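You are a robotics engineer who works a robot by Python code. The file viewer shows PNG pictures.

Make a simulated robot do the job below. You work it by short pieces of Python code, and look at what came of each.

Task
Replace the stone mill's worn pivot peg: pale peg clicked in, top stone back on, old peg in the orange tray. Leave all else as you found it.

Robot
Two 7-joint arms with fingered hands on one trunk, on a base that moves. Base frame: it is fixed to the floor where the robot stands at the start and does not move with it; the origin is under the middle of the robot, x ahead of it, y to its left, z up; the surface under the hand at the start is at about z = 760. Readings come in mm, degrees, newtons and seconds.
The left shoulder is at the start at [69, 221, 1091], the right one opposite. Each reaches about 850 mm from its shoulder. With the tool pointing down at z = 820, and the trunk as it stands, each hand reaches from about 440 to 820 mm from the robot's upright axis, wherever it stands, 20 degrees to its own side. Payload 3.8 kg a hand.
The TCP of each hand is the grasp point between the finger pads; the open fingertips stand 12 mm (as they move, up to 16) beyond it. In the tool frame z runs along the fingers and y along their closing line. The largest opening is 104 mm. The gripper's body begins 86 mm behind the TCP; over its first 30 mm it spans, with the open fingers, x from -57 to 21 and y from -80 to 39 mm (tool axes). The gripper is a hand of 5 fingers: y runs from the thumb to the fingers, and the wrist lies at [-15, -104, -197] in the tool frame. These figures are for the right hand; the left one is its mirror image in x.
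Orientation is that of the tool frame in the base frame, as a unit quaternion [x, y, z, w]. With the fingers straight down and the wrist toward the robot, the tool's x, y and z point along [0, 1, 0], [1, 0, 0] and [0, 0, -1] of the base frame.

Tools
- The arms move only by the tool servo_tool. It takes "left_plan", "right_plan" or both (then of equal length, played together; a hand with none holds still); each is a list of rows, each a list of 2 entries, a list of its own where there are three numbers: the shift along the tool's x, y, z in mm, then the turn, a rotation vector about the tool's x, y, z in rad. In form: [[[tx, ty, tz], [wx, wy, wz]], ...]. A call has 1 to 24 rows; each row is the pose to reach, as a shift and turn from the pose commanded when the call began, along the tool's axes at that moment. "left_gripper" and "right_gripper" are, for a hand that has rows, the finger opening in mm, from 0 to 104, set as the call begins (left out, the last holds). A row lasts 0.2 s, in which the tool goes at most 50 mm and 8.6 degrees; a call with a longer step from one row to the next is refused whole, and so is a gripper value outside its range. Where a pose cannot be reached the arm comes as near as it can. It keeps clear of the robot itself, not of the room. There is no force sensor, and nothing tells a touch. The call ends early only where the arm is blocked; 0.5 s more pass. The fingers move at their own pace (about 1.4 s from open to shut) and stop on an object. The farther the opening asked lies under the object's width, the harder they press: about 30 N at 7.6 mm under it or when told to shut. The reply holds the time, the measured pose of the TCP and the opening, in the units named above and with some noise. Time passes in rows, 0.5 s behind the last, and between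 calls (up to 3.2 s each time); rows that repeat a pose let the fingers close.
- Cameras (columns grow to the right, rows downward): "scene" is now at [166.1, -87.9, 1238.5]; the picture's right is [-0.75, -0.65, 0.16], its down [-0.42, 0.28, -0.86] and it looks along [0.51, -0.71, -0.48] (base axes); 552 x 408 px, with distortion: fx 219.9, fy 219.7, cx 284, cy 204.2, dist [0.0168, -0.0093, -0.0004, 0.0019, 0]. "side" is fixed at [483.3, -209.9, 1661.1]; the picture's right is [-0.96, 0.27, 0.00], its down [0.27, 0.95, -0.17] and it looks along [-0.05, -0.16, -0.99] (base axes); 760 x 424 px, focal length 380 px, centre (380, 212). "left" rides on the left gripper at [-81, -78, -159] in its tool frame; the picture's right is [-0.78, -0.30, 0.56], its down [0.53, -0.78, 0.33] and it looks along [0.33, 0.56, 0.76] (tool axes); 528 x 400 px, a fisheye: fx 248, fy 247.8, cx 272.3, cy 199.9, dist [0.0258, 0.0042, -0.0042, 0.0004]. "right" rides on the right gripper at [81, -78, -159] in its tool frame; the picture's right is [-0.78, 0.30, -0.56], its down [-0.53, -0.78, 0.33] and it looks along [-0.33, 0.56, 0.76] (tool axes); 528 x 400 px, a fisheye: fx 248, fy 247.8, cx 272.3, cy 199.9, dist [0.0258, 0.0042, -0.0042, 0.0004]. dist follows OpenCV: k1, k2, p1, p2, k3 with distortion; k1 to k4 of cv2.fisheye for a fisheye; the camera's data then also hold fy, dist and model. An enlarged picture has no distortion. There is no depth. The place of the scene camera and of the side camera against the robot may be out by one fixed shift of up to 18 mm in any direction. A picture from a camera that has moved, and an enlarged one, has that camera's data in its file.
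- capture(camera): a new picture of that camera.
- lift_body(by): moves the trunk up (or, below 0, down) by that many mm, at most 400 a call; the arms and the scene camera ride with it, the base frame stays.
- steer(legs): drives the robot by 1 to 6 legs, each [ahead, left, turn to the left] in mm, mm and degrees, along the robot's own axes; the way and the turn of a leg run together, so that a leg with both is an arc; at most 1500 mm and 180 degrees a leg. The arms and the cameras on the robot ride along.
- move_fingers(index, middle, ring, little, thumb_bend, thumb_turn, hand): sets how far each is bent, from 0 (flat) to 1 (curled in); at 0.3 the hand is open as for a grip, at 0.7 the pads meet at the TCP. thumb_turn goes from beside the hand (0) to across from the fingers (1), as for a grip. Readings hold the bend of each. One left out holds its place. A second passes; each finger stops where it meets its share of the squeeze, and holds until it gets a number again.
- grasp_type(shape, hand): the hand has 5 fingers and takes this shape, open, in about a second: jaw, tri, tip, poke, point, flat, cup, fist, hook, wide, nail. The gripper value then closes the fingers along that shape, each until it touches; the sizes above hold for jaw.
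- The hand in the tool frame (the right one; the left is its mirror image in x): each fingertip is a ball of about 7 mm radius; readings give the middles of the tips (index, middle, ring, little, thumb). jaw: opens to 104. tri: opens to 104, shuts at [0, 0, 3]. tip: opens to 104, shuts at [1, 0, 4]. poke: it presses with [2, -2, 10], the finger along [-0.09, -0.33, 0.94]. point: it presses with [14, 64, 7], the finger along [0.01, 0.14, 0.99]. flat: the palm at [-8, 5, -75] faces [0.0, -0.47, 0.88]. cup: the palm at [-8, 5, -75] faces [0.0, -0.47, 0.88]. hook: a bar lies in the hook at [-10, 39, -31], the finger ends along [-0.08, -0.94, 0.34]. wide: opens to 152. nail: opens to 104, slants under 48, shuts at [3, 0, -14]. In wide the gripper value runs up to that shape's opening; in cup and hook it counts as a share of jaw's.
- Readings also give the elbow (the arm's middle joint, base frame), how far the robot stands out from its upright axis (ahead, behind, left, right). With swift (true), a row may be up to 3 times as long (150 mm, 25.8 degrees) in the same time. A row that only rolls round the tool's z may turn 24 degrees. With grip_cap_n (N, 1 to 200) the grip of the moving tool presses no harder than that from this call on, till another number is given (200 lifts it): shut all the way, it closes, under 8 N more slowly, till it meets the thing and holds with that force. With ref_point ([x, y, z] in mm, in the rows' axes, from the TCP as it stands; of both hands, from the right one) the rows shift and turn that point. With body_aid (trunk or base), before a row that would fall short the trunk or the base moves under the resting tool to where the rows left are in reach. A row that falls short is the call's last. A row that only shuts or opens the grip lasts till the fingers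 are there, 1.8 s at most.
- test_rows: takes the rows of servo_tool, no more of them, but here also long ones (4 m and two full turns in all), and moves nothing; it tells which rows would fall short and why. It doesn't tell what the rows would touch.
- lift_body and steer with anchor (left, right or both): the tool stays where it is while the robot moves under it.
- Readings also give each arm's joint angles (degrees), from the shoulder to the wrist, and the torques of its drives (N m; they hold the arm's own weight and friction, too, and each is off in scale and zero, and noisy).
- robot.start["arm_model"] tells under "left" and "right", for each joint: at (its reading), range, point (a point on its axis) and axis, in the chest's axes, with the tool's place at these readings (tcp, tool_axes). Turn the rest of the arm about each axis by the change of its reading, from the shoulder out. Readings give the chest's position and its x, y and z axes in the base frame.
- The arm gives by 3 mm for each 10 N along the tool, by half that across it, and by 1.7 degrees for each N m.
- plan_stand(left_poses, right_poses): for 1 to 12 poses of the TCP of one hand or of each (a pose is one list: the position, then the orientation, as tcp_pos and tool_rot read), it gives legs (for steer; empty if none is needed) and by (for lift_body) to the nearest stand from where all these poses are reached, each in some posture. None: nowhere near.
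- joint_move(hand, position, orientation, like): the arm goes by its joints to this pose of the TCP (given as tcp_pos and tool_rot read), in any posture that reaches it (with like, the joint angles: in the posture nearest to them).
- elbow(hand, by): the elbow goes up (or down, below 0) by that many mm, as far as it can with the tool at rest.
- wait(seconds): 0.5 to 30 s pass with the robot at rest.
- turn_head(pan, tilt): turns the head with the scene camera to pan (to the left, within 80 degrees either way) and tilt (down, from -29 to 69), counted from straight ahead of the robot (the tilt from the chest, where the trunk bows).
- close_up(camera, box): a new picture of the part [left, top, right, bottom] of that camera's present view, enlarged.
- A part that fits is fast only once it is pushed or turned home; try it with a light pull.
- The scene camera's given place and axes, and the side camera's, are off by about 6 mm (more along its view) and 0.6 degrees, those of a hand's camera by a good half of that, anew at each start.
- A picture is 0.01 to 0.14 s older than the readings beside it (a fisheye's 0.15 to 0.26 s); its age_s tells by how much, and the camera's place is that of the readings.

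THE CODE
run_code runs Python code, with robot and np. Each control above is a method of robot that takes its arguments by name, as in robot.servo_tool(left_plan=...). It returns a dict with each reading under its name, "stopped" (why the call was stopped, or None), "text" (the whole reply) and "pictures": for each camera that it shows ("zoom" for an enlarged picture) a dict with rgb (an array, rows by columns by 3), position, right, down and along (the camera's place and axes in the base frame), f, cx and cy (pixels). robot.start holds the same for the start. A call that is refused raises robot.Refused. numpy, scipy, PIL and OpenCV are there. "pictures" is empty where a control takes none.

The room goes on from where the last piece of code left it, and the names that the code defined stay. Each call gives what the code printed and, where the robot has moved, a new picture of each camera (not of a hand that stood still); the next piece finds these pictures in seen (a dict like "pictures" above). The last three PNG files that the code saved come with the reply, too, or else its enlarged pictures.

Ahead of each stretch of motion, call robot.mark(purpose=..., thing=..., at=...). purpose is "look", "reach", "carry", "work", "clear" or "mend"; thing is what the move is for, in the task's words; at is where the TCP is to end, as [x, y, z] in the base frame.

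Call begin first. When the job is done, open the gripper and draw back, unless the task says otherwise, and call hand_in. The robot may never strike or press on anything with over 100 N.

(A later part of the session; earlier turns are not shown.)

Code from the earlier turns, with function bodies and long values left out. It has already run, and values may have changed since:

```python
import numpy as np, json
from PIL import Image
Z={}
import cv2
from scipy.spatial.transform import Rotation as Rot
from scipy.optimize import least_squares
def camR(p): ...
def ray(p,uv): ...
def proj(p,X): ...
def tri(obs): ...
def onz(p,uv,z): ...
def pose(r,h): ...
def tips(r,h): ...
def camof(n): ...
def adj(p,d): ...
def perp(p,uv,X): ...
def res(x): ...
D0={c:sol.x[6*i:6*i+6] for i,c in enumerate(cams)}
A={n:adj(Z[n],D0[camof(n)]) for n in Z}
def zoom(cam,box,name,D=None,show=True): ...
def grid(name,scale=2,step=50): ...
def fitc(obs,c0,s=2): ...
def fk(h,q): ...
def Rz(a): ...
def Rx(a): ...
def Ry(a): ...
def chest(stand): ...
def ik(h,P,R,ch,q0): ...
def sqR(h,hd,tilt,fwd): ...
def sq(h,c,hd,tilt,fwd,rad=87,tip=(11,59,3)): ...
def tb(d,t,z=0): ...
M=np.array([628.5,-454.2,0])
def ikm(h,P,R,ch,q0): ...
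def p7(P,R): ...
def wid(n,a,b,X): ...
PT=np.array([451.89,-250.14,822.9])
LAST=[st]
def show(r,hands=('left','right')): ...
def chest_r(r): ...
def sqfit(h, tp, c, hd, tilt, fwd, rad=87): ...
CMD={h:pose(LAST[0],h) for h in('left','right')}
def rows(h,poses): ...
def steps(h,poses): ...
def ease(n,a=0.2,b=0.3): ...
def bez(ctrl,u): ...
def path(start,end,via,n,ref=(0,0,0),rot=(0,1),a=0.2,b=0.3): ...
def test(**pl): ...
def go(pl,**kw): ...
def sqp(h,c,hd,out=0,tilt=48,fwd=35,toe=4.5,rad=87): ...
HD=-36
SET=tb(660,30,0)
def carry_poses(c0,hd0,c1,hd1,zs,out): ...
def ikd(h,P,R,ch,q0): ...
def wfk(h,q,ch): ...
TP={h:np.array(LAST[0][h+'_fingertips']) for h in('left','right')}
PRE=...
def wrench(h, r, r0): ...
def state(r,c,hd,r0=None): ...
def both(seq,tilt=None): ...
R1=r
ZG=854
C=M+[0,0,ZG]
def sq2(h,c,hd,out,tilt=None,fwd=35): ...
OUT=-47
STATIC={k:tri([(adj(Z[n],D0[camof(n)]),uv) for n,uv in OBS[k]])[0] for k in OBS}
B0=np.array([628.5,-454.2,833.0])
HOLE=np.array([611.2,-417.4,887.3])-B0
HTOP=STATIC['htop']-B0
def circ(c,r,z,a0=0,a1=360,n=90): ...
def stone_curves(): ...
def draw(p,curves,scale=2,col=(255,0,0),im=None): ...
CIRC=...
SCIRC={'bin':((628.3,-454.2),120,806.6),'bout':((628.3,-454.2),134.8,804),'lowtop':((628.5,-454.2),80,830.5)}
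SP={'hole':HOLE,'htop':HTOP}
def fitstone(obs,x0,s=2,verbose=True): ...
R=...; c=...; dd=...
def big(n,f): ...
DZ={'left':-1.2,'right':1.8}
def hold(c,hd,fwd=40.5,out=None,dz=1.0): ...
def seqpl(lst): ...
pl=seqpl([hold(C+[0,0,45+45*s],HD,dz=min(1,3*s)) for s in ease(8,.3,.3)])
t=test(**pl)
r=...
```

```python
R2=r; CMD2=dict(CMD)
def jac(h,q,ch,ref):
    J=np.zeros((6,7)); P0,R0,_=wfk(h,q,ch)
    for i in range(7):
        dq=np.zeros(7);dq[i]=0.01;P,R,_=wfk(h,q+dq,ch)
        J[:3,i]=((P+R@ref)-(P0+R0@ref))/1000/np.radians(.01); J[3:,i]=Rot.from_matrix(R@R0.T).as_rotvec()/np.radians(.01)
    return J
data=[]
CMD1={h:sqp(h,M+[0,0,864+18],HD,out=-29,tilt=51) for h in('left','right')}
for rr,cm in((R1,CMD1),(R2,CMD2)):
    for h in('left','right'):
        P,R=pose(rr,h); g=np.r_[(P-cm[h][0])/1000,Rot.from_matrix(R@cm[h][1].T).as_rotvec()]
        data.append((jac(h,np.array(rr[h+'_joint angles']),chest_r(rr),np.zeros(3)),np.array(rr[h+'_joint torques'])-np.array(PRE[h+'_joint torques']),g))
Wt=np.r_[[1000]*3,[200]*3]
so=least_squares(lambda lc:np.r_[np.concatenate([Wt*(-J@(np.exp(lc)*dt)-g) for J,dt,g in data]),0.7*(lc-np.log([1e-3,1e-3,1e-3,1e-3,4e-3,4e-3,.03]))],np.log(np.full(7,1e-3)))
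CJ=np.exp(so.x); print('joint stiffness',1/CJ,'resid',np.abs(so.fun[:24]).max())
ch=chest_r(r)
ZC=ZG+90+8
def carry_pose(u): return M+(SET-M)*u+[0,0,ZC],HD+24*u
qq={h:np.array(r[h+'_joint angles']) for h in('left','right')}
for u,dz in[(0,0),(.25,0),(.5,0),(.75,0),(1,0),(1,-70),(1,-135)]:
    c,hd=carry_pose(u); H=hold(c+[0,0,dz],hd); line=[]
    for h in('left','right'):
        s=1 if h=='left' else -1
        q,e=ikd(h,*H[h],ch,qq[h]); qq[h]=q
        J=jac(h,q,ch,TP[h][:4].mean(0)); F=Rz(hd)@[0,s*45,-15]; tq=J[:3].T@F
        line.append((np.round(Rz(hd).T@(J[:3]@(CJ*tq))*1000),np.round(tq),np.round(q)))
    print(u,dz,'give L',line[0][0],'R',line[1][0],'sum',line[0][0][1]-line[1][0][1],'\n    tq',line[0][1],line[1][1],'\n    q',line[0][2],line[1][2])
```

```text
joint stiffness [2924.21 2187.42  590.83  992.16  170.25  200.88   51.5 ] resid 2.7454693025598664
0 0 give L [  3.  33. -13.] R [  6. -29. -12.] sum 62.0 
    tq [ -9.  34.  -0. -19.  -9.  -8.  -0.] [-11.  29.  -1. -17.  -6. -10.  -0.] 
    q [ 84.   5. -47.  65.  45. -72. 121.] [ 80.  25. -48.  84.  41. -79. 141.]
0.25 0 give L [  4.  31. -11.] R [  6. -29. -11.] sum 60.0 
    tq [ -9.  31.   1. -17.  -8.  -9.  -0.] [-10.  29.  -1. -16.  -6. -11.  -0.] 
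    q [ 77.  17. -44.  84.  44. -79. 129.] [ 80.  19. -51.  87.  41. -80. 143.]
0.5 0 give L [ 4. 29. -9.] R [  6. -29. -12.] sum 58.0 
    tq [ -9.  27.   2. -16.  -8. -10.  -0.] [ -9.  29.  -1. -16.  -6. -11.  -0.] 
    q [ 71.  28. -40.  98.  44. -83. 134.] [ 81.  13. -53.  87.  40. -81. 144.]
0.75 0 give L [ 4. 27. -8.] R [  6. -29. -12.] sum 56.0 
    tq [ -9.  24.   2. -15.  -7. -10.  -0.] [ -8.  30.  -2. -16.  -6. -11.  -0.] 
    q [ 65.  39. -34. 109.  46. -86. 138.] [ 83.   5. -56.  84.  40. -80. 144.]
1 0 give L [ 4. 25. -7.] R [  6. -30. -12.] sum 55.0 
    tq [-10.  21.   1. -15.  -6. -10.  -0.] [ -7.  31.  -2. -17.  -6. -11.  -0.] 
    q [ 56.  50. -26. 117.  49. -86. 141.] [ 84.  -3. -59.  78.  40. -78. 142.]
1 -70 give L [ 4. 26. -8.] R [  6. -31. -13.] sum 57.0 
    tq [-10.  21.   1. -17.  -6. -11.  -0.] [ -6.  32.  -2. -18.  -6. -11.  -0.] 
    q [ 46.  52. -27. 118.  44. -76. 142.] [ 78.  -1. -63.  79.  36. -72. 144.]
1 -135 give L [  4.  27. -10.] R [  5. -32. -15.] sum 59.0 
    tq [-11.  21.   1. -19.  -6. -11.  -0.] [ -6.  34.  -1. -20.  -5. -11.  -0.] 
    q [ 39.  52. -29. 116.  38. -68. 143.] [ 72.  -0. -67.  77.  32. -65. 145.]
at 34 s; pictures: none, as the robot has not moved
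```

```python
def carry_curve():
    # list of (u along the way, z) from the mill to the table
    c=np.array([[0,ZG+90],[0.02,ZG+106],[0.35,ZG+104],[0.9,ZG+110],[1.0,ZG+70],[1.0,828]])
    us=np.linspace(0,1,400); pts=np.array([bez(c,u) for u in us]); L=np.r_[0,np.cumsum(np.hypot(np.diff(pts[:,0])*315,np.diff(pts[:,1])))]
    return pts,L
pts,L=carry_curve(); lst=[]
for s in ease(21,.25,.3):
    u=np.interp(s*L[-1],L,pts[:,0]); z=np.interp(s*L[-1],L,pts[:,1])
    lst.append(hold(M+(SET-M)*u+[0,0,z],HD+24*u,dz=1+1.2*u)); print(round(u,2),round(z-50),end=' | ')
pl=seqpl(lst); t=test(**pl)
if 'every row is in reach' in t['text']:
    robot.mark(purpose='carry',thing='top stone',at=[float(x) for x in pl['right'][-1][0]])
    r=go(pl); state(r,SET,HD+24)
    zoom('side',[225,250,365,400],'side_b',show=False);zoom('scene',[140,185,260,285],'scene_b',show=False);zoom('right',[160,80,360,340],'right_b1',show=False)
    big('side_b','a.png');big('scene_b','b.png');big('right_b1','c.png')
```

```text
0.0 896 | 0.03 899 | 0.06 902 | 0.12 904 | 0.19 905 | 0.27 906 | 0.35 906 | 0.43 905 | 0.51 903 | 0.59 900 | 0.67 896 | 0.75 889 | 0.83 880 | 0.9 867 | 0.95 848 | 0.98 828 | 0.99 810 | 1.0 796 | 1.0 786 | 1.0 780 | 1.0 778 | left max step (np.float64(25.2), np.float64(2.0))
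right max step (np.float64(25.3), np.float64(2.0))
every row is in reach
left fingertips at the last pose, as now bent (base frame): [[684.0, -97.0, 839.0], [674.0, -96.0, 820.0], [656.0, -92.0, 814.0], [627.0, -91.0, 821.0], [655.0, -128.0, 1007.0]]
right fingertips at the last pose, as now bent (base frame): [[664.0, -192.0, 846.0], [650.0, -191.0, 823.0], [637.0, -188.0, 821.0], [610.0, -177.0, 827.0], [649.0, -155.0, 1013.0]]
t 38.8 stopped None
left [639.7, -123.4, 868.8] [0.2, 0.838, -0.425, 0.277] gap 158.9 q [41.8, 54.5, -31.5, 115.1, 38.8, -71.4, 143.5] 
   tq [20.8, -16.45, 5.29, 21.13, 5.01, 11.86, -0.21] bend [0.11, 0.11, 0.11, 0.19, 0.0, 0.21] 
   tips [[-8.7, 84.2, -11.4], [9.7, 91.0, -6.4], [28.9, 86.3, -13.5], [46.0, 64.4, -24.7], [-99.5, -55.9, -62.2]]
right [633.5, -157.0, 869.4] [0.861, 0.014, 0.361, -0.359] gap 157.7 q [73.3, 1.1, -66.2, 77.1, 31.5, -69.5, 144.7] 
   tq [22.71, -36.85, 9.07, 24.42, 3.98, 11.53, 0.05] bend [0.13, 0.11, 0.11, 0.19, 0.07, 0.2] 
   tips [[9.0, 81.7, -10.6], [-14.9, 89.8, -8.1], [-27.7, 85.0, -13.3], [-43.9, 64.0, -24.2], [99.2, -56.0, -61.7]]
    left off cmd [  9.29  23.55 -11.47] rot [4.6  0.58 2.35]
    right off cmd [ -0.93 -29.58 -17.78] rot [-3.55  2.57 -3.1 ]
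left tips f [ 29.2   20.33   0.2  -27.8 ] r [85.09 82.14 80.56 78.37] z [829.18 810.99 805.08 812.84]
   give (hand frame) [  4.19  24.97 -11.47] [4.38 1.53 2.35]
right tips f [ 28.64  14.85   0.47 -26.18] r [87.13 85.32 83.7  80.89] z [830.54 809.33 806.67 814.46]
   give (hand frame) [  5.24 -29.13 -17.78] [-4.    1.77 -3.1 ]
at 39 s; pictures: scene, right, left, side, a.png, b.png, c.png
```

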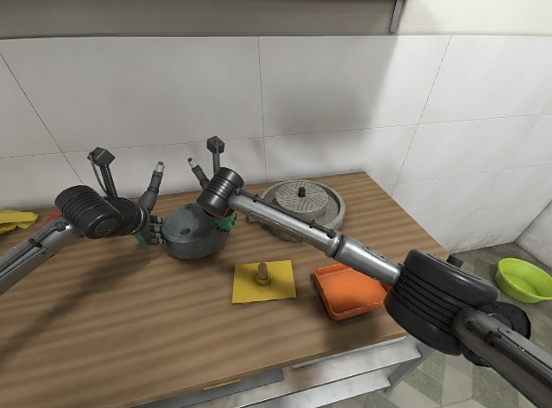

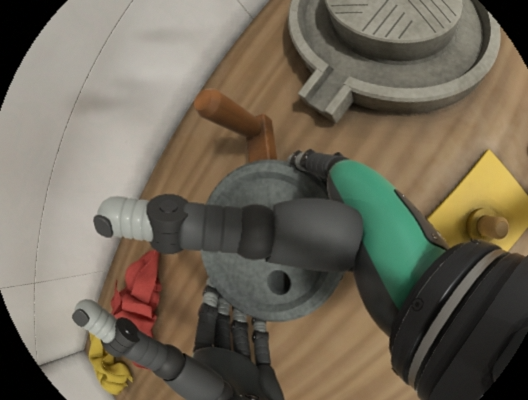

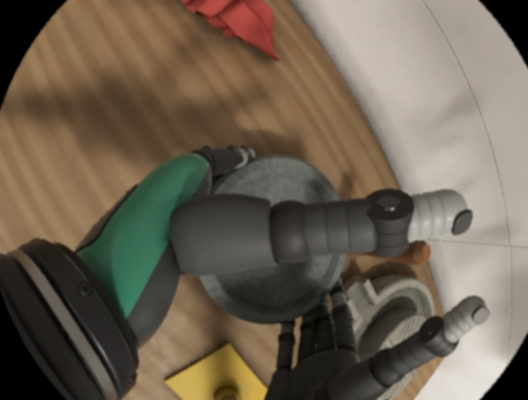

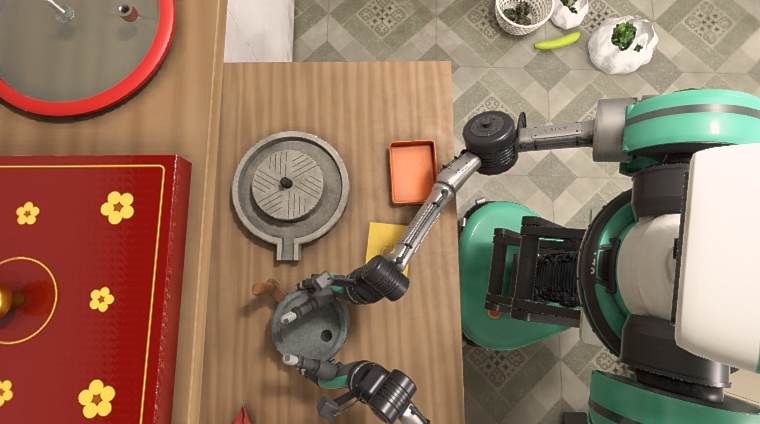

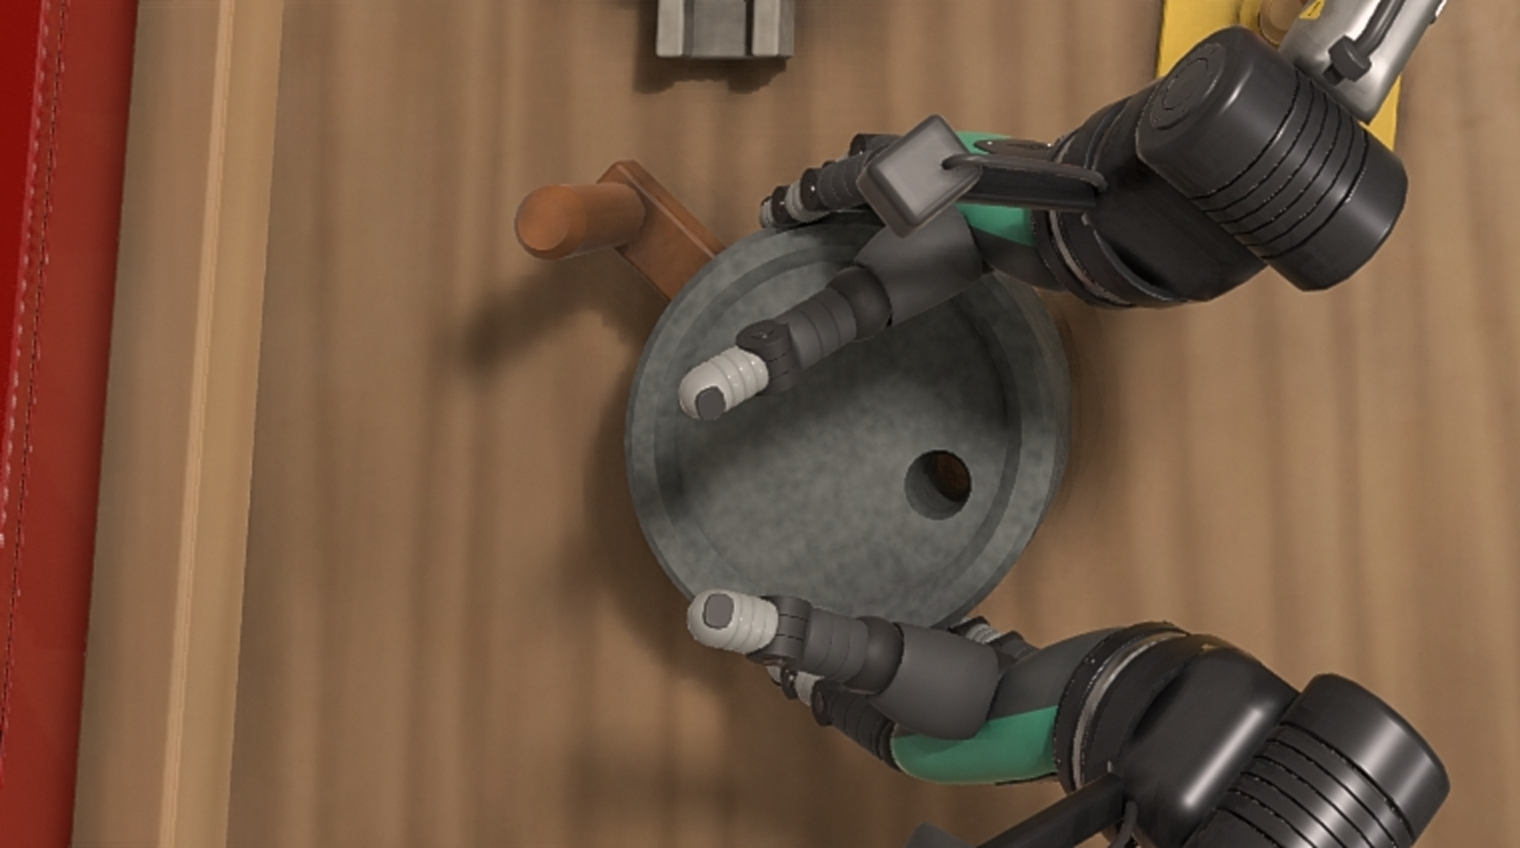

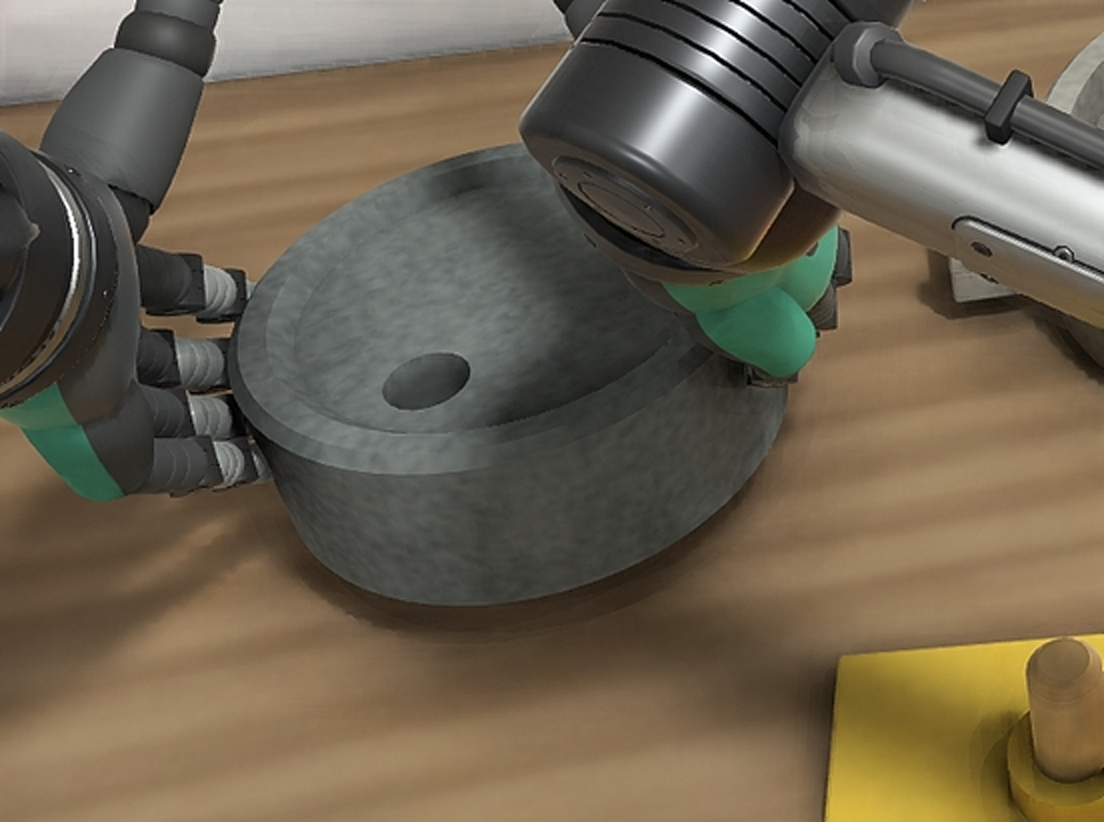

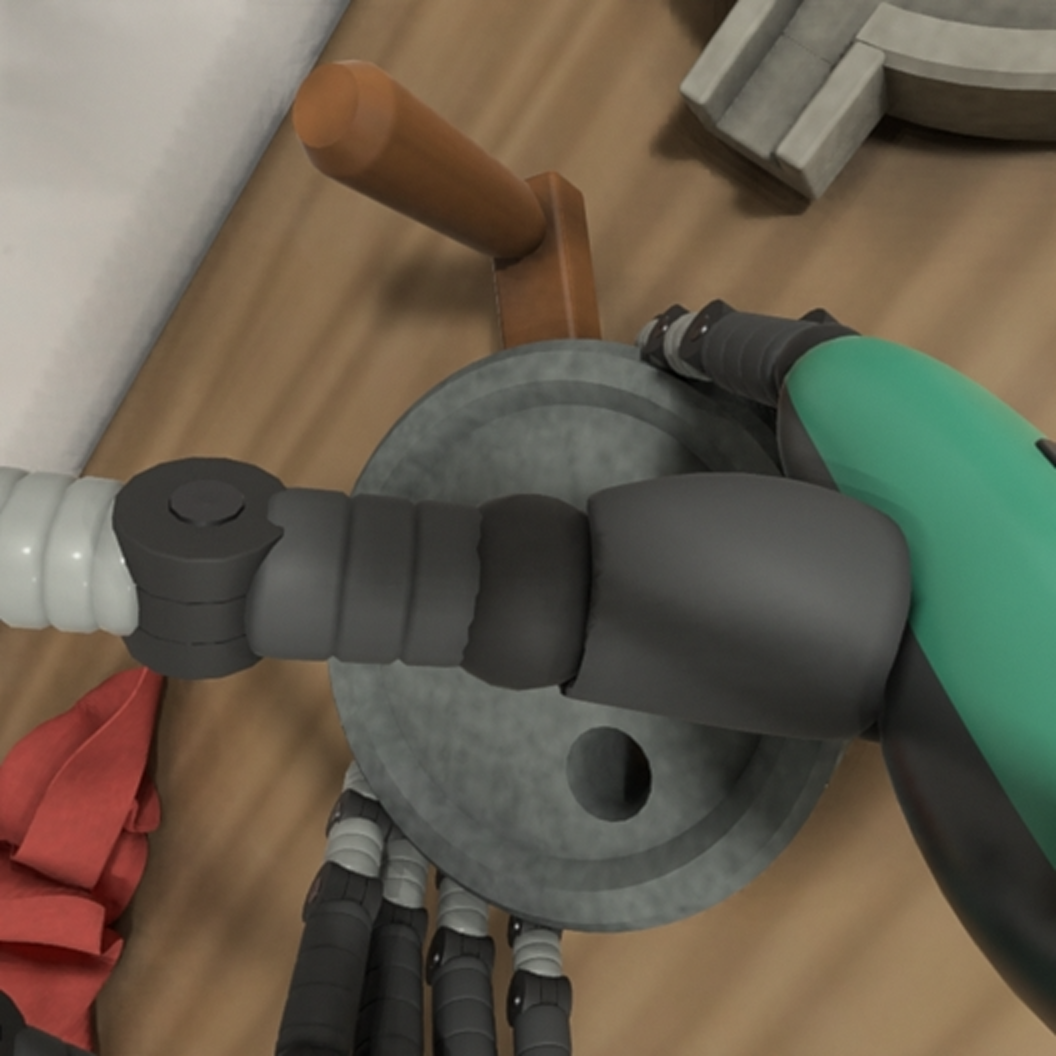

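```python
HS=HD+24
lst=[hold(SET+[0,0,z],HS,dz=d,fwd=f) for z,d,f in((823,2.2,40.5),(817,2.2,40.5),(811,2.2,40.5),(806,2,40.3),(801,1.5,39.8),(796,1,39.2),(792,.4,38.6))]
pl=seqpl(lst)
robot.mark(purpose='carry',thing='top stone',at=[float(x) for x in pl['right'][-1][0]])
r=go(pl); state(r,SET,HS)
lst=[hold(SET+[0,0,z],HS,dz=0,fwd=38.5,out=o) for z,o in((791,-39),(791,-29),(791,-19),(791,-9),(791,0),(791,8),(791,14))]
pl=seqpl(lst)
robot.mark(purpose='clear',thing='top stone',at=[float(x) for x in pl['right'][-1][0]])
r=go(pl); state(r,SET,HS); PRE2=r
zoom('side',[225,250,365,400],'side_b',show=False);zoom('side',[245,145,330,225],'side_old',show=False);zoom('scene',[275,175,330,215],'scene_old',show=False)
big('side_b','a.png');big('side_old','b.png');big('scene_old','c.png')
```

```text
t 40.6 stopped None
left [639.9, -123.9, 846.8] [0.197, 0.841, -0.421, 0.276] gap 157.4 q [40.8, 53.8, -33.4, 113.0, 36.9, -69.2, 143.8] 
   tq [12.62, -16.43, -0.74, 16.9, 6.35, 9.07, -0.05] bend [0.12, 0.12, 0.12, 0.21, 0.0, 0.21] 
   tips [[-10.9, 82.0, -11.2], [7.3, 88.9, -6.5], [26.0, 83.7, -11.5], [45.1, 63.0, -23.7], [-99.5, -55.9, -62.2]]
right [633.4, -154.5, 846.3] [0.865, 0.017, 0.357, -0.352] gap 155.8 q [72.4, 0.4, -68.3, 74.0, 30.8, -66.9, 144.4] 
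   tq [10.33, -32.5, 2.37, 17.72, 5.84, 8.65, 0.2] bend [0.14, 0.12, 0.12, 0.21, 0.07, 0.2] 
   tips [[11.5, 80.7, -9.0], [-13.0, 88.5, -7.0], [-24.0, 84.3, -11.8], [-43.7, 63.2, -24.1], [99.2, -56.0, -61.7]]
    left off cmd [ 7.67 23.29 -0.31] rot [ 4.91 -1.06  2.7 ]
    right off cmd [ -2.79 -26.56  -2.33] rot [-5.18  1.17 -2.86]
left tips f [ 29.61  20.7    1.66 -27.72] r [83.95 81.25 77.6  76.64] z [810.02 792.09 785.89 792.27]
   give (hand frame) [ 2.66 24.37 -0.31] [ 5.02 -0.01  2.7 ]
right tips f [ 30.31  15.62   3.07 -26.97] r [84.4  82.54 81.1  79.29] z [809.85 788.77 786.74 793.04]
   give (hand frame) [  2.79 -26.56  -2.33] [-5.31  0.07 -2.86]
t 43.1 stopped None
left [646.6, -92.3, 845.2] [0.188, 0.84, -0.429, 0.275] gap 151.5 q [36.3, 59.2, -29.3, 113.6, 41.6, -64.8, 142.6] 
   tq [10.83, 5.99, 6.09, 2.54, -0.53, 0.65, -0.04] bend [0.23, 0.26, 0.29, 0.28, 0.0, 0.21] 
   tips [[-8.4, 69.8, -2.5], [5.8, 65.5, 5.4], [26.1, 60.4, -0.3], [43.8, 57.3, -19.8], [-99.5, -55.9, -62.2]]
right [627.5, -186.0, 845.2] [0.86, 0.01, 0.358, -0.364] gap 151.6 q [71.4, 5.8, -67.1, 78.0, 33.4, -65.5, 143.2] 
   tq [14.82, -1.75, 6.29, 3.95, -0.86, 0.48, 0.04] bend [0.22, 0.26, 0.29, 0.34, 0.07, 0.2] 
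   tips [[8.7, 70.2, -2.8], [-13.7, 66.1, 4.5], [-23.9, 61.0, 0.0], [-43.1, 53.3, -17.5], [99.2, -56.0, -61.7]]
    left off cmd [-0.51  0.17  1.85] rot [-0.05 -0.03  0.11]
    right off cmd [-0.03 -2.05  1.52] rot [ 0.19 -0.08  0.04]
left tips f [ 25.65  16.46  -4.13 -28.28] r [99.03 87.31 84.99 99.93] z [808.57 798.58 791.82 792.09]
   give (hand frame) [-0.53  0.06  1.85] [-0.04 -0.03  0.11]
right tips f [ 26.84  11.06  -1.12 -27.44] r [101.7   88.76  87.21  97.5 ] z [808.53 793.62 792.57 793.76]
   give (hand frame) [ 0.4  -2.01  1.52] [ 0.2  -0.04  0.04]
at 43 s; pictures: scene, right, left, side, a.png, b.png, c.png
```

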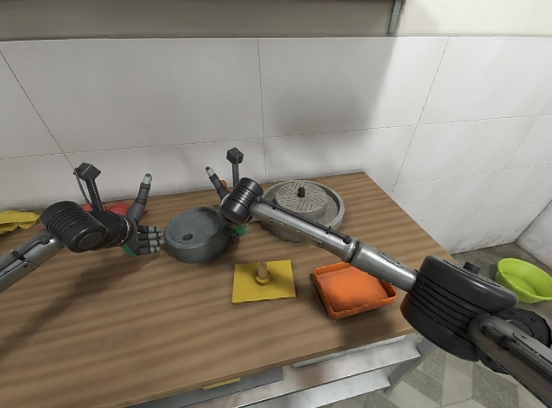

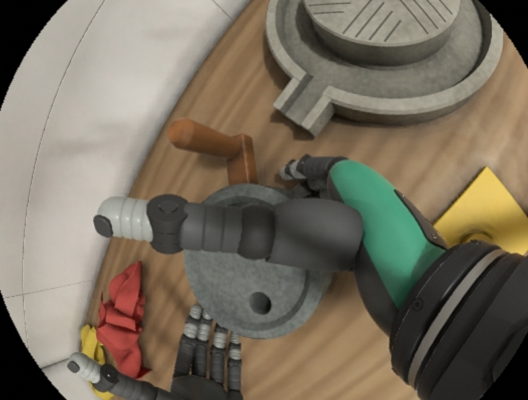

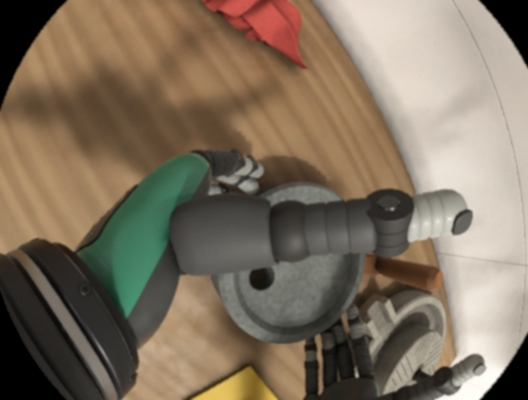

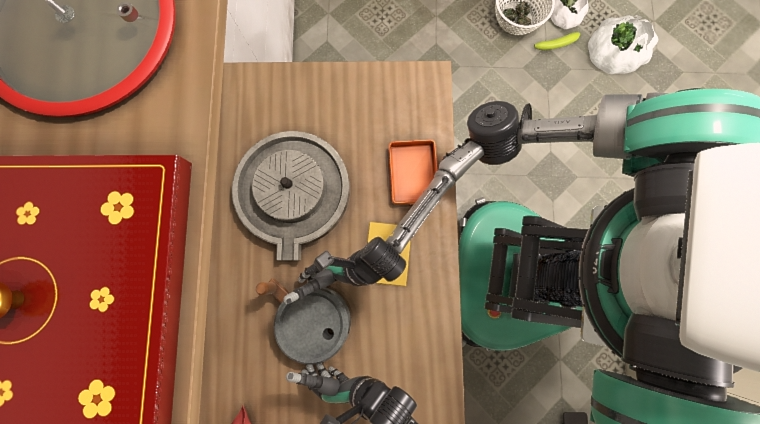

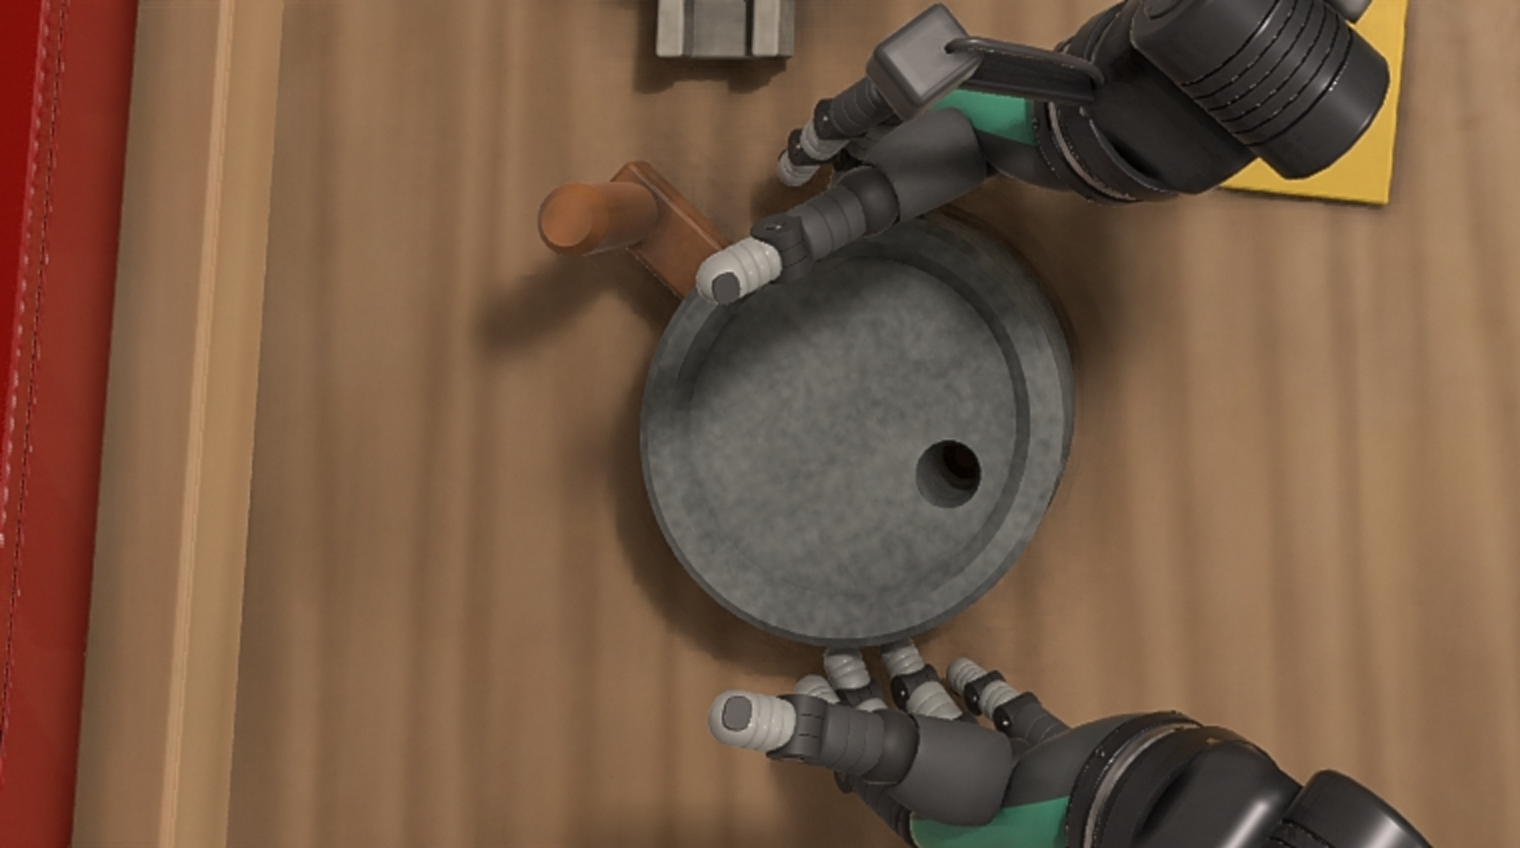

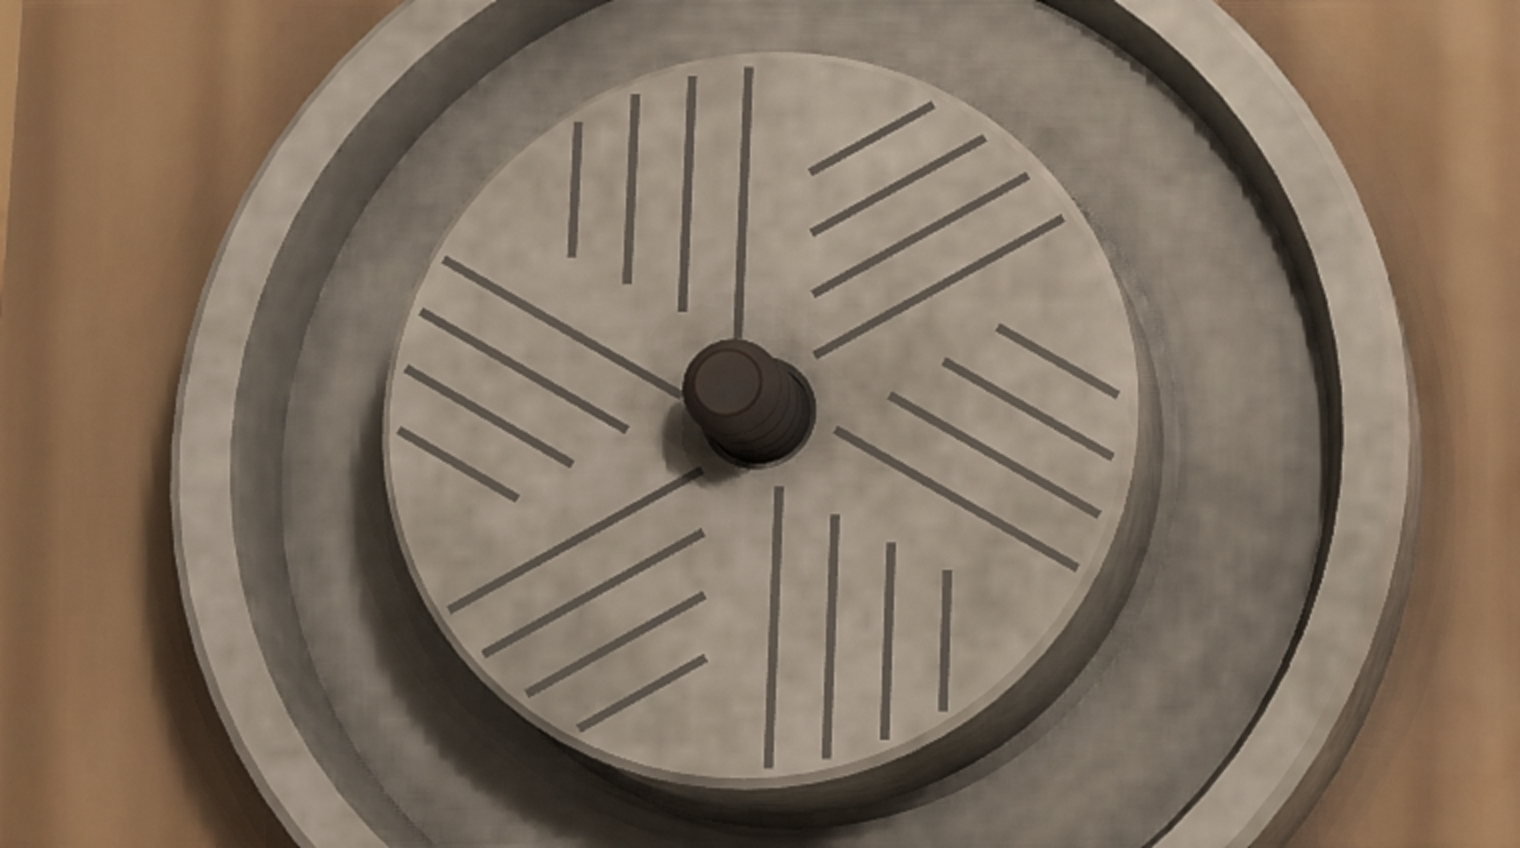

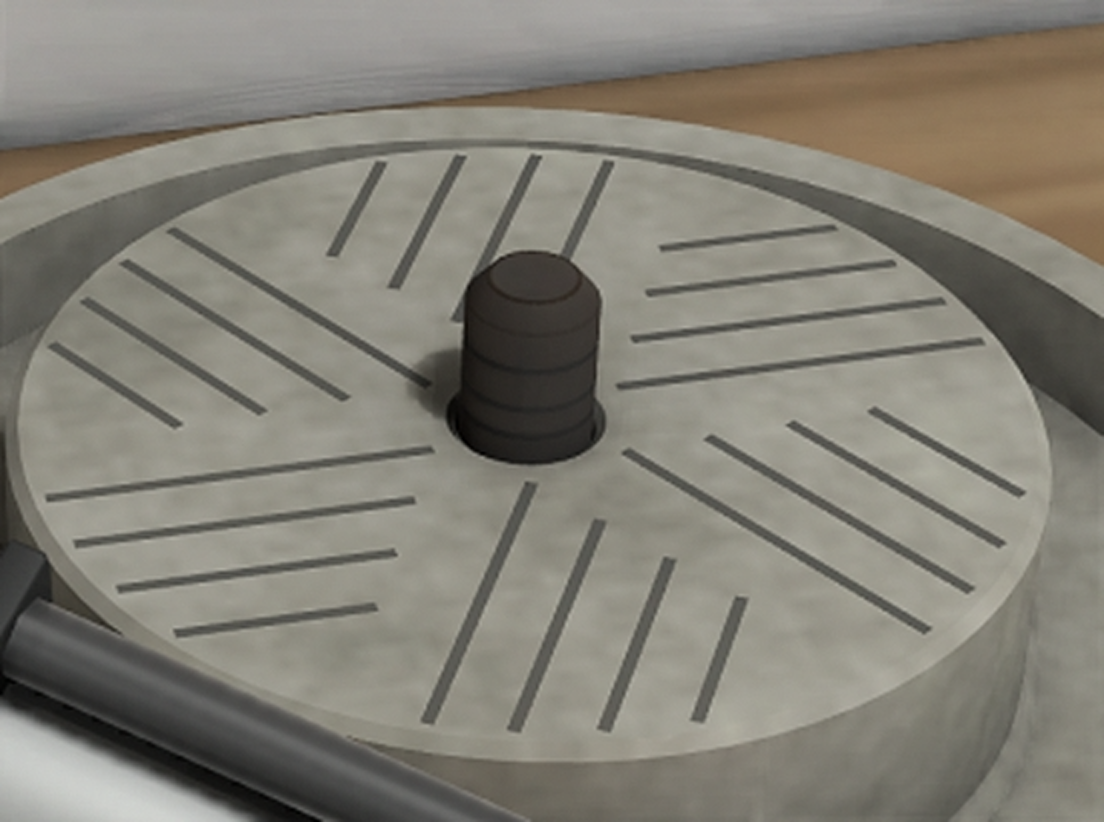

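```python
def un(uv,s=2): return ((uv[0]+.5)/s-.5,(uv[1]+.5)/s-.5)
GS={'g1':((749,68),(982,341)),'g2':((1062,218),(928,631)),'g3':((1077,568),(428,722)),'g4':((768,768),(47,498)),'g5':((450,609),(171,230)),'g6':((444,260),(610,161)),
    'h2':((815,355),(625,451)),'h3':((836,430),(531,483)),'h4':((779,487),(433,450))}
ZL=832.5
for k,(a,b) in GS.items(): STATIC[k]=onz(A['side_old'],un(a),ZL)
ctr=np.mean([STATIC['g%d'%i] for i in range(1,7)],0); print('groove centre',ctr,[round(np.linalg.norm(STATIC['g%d'%i]-ctr),1) for i in range(1,7)])
def calib(n,pts,sg,s=2,prior=np.zeros(6)):
    so=least_squares(lambda d:np.r_[(d[:3]-prior[:3])/sg[0],(d[3:]-prior[3:])/sg[1],np.concatenate([perp(adj(Z[n],d),un(uv,s),STATIC[k] if isinstance(k,str) else k)/.3 for k,uv in pts])],prior)
    print(n,'adj',so.x,'max res mm',np.abs(so.fun[6:]).max()*.3); A[n]=adj(Z[n],so.x); return so.x
DS=calib('scene_old',[(k,v[1]) for k,v in GS.items()],(4,.3),prior=dd['scene_b'])
OT,e=tri([(A['side_old'],un((725,381))),(A['scene_old'],un((535,276)))]); print('old peg top',OT,e)
print('socket',onz(A['side_old'],un((760,412)),ZL),onz(A['scene_old'],un((526,421)),ZL),'dia',np.linalg.norm(onz(A['scene_old'],un((446,418)),ZL)-onz(A['scene_old'],un((606,422)),ZL)))
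print('old dia',wid('scene_old',un((463,340)),un((599,340)),OT-[0,0,10]))
# stone on the table
W=np.array([onz(A['side_b'],un(uv),761+55)[:2] for uv in[(641,430),(680,560),(760,630),(840,646),(960,610),(1040,515),(1063,410),(660,335)]])
s=least_squares(lambda x:np.linalg.norm(W-x[:2],axis=1)-x[2],[646,-140,80]); print('stone',s.x,np.abs(s.fun).max(),SET)
def down(yaw): return Rz(yaw)@np.array([[0,1,0],[1,0,0],[0,0,-1.]]).T
TRAY=np.mean([STATIC[k] for k in('trA','trB','trC','trD')],0); print(TRAY)
ch=chest_r(LAST[0])
def sim(h,poses,q=None,every=3):
    q=np.array(LAST[0][h+'_joint angles']) if q is None else q
    for i,(P,R) in enumerate(poses):
        q,e=ikd(h,P,R,ch,q)
        if i%every==0 or i==len(poses)-1: print(i,np.round(P),np.round(q),round(e,1),'elbow',np.round(wfk(h,q,ch)[2]))
    return q
YAW=-5
H1=(np.r_[OT[:2],905],down(YAW))
p1=path(CMD['right'],H1,[[615,-275,870],[640,-330,985],[690,-440,960]],18,ref=(-10,65,0),rot=(0.08,0.95))
print(steps('right',p1)); q=sim('right',p1)
for P,R in p1[::2]: print(np.round(P+R@[8,70,-3]),np.round(P+R@[-44,55,-18]),np.round(P+R@[0,-60,2]))
p2=path((np.r_[OT[:2],852],down(YAW)),(np.r_[TRAY[:2],820],down(YAW)),[[OT[0],OT[1],950],[TRAY[0],TRAY[1],950]],12); q=sim('right',p2,q)
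p3=path(p2[-1],(np.r_[PT[:2],820],down(YAW)),[[TRAY[0],TRAY[1],900],[PT[0],PT[1],920]],10); q=sim('right',p3,q)
p4=path(p3[-1],(np.r_[OT[:2],852],down(YAW)),[[PT[0],PT[1],930],[OT[0],OT[1],960]],12); q=sim('right',p4,q)
```

```text
groove centre [ 628.03 -453.8   832.5 ] [np.float64(75.3), np.float64(75.3), np.float64(75.4), np.float64(75.4), np.float64(75.2), np.float64(75.3)]
scene_old adj [-10.09   1.84   0.5    0.31  -0.35  -0.01] max res mm 0.19661992037987377
old peg top [ 628.51 -454.32  857.94] [0.1, 0.1]
socket [ 627.67 -453.84  832.5 ] [ 627.32 -453.36  832.5 ] dia 24.306202340222583
old dia 20.37204776810084
stone [ 651.57 -144.74   79.8 ] 0.849048742809444 [ 645.9  -139.95    0.  ]
[ 341.64 -418.43  789.8 ]
(np.float64(29.6), np.float64(8.5))
0 [ 627. -186.  846.] [ 72.   6. -67.  78.  33. -66. 144.] 0.0 elbow [ 195. -411.  953.]
3 [ 614. -209.  884.] [ 76.  10. -66.  83.  39. -70. 133.] 0.0 elbow [ 193. -436.  975.]
6 [ 603. -252.  927.] [ 85.  15. -66.  83.  50. -73. 104.] 0.0 elbow [ 193. -463. 1018.]
9 [ 606. -318.  952.] [ 92.  18. -67.  75.  58. -73.  71.] 0.0 elbow [ 192. -476. 1053.]
12 [ 620. -402.  943.] [ 95.  18. -69.  61.  63. -69.  35.] 0.0 elbow [ 194. -476. 1069.]
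15 [ 628. -449.  913.] [ 94.  17. -70.  53.  65. -63.  14.] 0.0 elbow [ 197. -472. 1064.]
17 [ 629. -454.  905.] [ 94.  17. -70.  52.  65. -63.  13.] 0.0 elbow [ 197. -472. 1061.]
[ 650. -241.  810.] [ 598. -227.  794.] [ 611. -140.  883.]
[ 645. -255.  833.] [ 593. -242.  817.] [ 605. -153.  904.]
[ 645. -276.  874.] [ 592. -278.  857.] [ 583. -174.  926.]
[ 651. -301.  912.] [ 599. -318.  897.] [ 567. -207.  945.]
[ 662. -333.  940.] [ 615. -363.  931.] [ 558. -256.  957.]
[ 676. -372.  953.] [ 637. -413.  951.] [ 558. -317.  957.]
[ 690. -413.  945.] [ 661. -461.  952.] [ 563. -385.  942.]
[ 697. -440.  924.] [ 676. -491.  939.] [ 567. -435.  919.]
[ 699. -451.  910.] [ 679. -502.  925.] [ 569. -448.  905.]
0 [ 628. -454.  861.] [ 90.  17. -71.  52.  63. -58.  14.] 0.0 elbow [ 194. -471. 1042.]
3 [ 545. -444.  918.] [ 90.  35. -70.  84.  63. -69.  27.] 0.0 elbow [ 129. -536. 1051.]
6 [ 424. -429.  911.] [ 85.  56. -68. 115.  62. -71.  39.] 0.0 elbow [  29. -580. 1048.]
9 [ 345. -419.  843.] [ 75.  70. -72. 132.  53. -63.  46.] 0.0 elbow [ -47. -588. 1044.]
11 [ 342. -418.  820.] [ 73.  71. -74. 131.  49. -60.  47.] 0.0 elbow [ -50. -586. 1039.]
0 [ 342. -418.  829.] [ 74.  71. -73. 132.  51. -61.  47.] 0.0 elbow [ -49. -587. 1041.]
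3 [ 383. -355.  884.] [ 82.  55. -71. 129.  53. -76.  53.] 0.0 elbow [  34. -577. 1035.]
6 [ 440. -269.  867.] [ 84.  33. -77. 117.  45. -81.  61.] 0.0 elbow [ 129. -527. 1016.]
9 [ 452. -250.  820.] [ 80.  29. -81. 113.  39. -77.  63.] 0.0 elbow [ 140. -511.  996.]
0 [ 452. -251.  828.] [ 81.  29. -80. 113.  40. -78.  63.] 0.0 elbow [ 141. -512.  999.]
3 [ 495. -300.  899.] [ 88.  30. -73. 104.  51. -78.  51.] 0.0 elbow [ 147. -519. 1033.]
6 [ 569. -386.  919.] [ 91.  26. -70.  81.  58. -71.  32.] 0.0 elbow [ 163. -508. 1049.]
9 [ 626. -451.  873.] [ 90.  17. -70.  53.  62. -60.  15.] 0.0 elbow [ 193. -473. 1043.]
11 [ 629. -454.  852.] [ 89.  16. -70.  51.  62. -58.  13.] 0.0 elbow [ 194. -469. 1036.]
at 43 s; pictures: none, as the robot has not moved
```

```python
OT=np.array([628.3,-454.1,858.0])
H1=(np.r_[OT[:2],898],down(YAW))
pl={'right':path(CMD['right'],H1,[[615,-275,870],[640,-330,985],[690,-440,955]],19,ref=(-10,65,0),rot=(0.08,0.95))}
t=test(**pl)
if 'every row is in reach' in t['text']:
    robot.mark(purpose='reach',thing='worn pivot peg',at=[float(OT[0]),float(OT[1]),852.])
    r=go(pl,right_gripper=104)
    r=robot.grasp_type(shape='tri',hand='right'); show(r)
    zoom('right',[170,130,350,350],'right_o',show=False);zoom('scene',[255,135,350,225],'scene_o',show=False)
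    big('right_o','a.png');big('scene_o','b.png')
```

```text
right max step (np.float64(27.9), np.float64(8.1))
every row is in reach
right fingertips at the last pose, as now bent (base frame): [[700.0, -451.0, 901.0], [693.0, -474.0, 894.0], [687.0, -483.0, 898.0], [677.0, -502.0, 915.0], [581.0, -350.0, 960.0]]
t 47.4 stopped None
right [630.5, -454.9, 898.9] [0.738, 0.675, 0.0, 0.0] gap 95.8 q [93.4, 16.2, -69.9, 50.5, 64.6, -62.0, 13.0] 
   tq [19.1, 0.99, 6.03, 2.2, -0.44, 0.77, 0.08] bend [0.3, 0.3, 0.3, 0.31, 0.35, 0.97] 
   tips [[6.2, 59.2, 2.5], [-11.3, 58.6, 4.5], [-26.6, 60.4, -0.3], [-42.9, 56.4, -19.2], [-0.1, -58.5, 1.2]]
    right off cmd [ 2.2 -0.8  0.9] rot [ 0.   -0.   -0.11]
t 48.4 stopped None
left [646.7, -92.6, 844.9] [0.188, 0.84, -0.429, 0.275] gap 151.5 q [36.3, 59.2, -29.3, 113.6, 41.6, -64.8, 142.6] 
   tq [10.37, 6.18, 5.8, 3.16, -0.56, 0.71, -0.08] bend [0.23, 0.26, 0.29, 0.28, 0.0, 0.21] 
   tips [[-8.4, 69.8, -2.5], [5.8, 65.5, 5.4], [26.1, 60.4, -0.3], [43.8, 57.3, -19.8], [-99.5, -55.9, -62.2]]
right [630.4, -454.9, 899.2] [0.738, 0.675, 0.0, 0.0] gap 95.5 q [93.4, 16.2, -70.0, 50.6, 64.6, -62.0, 13.1] 
   tq [19.03, 0.63, 6.48, 1.68, -0.41, 0.77, 0.02] bend [0.31, 0.3, 0.93, 0.93, 0.35, 0.97] 
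   tips [[8.4, 58.4, 3.7], [-9.6, 58.2, 3.9], [-25.4, -7.7, -52.4], [-36.7, -8.7, -56.6], [-0.1, -58.5, 1.2]]
at 49 s; pictures: scene, right, side, a.png, b.png
```

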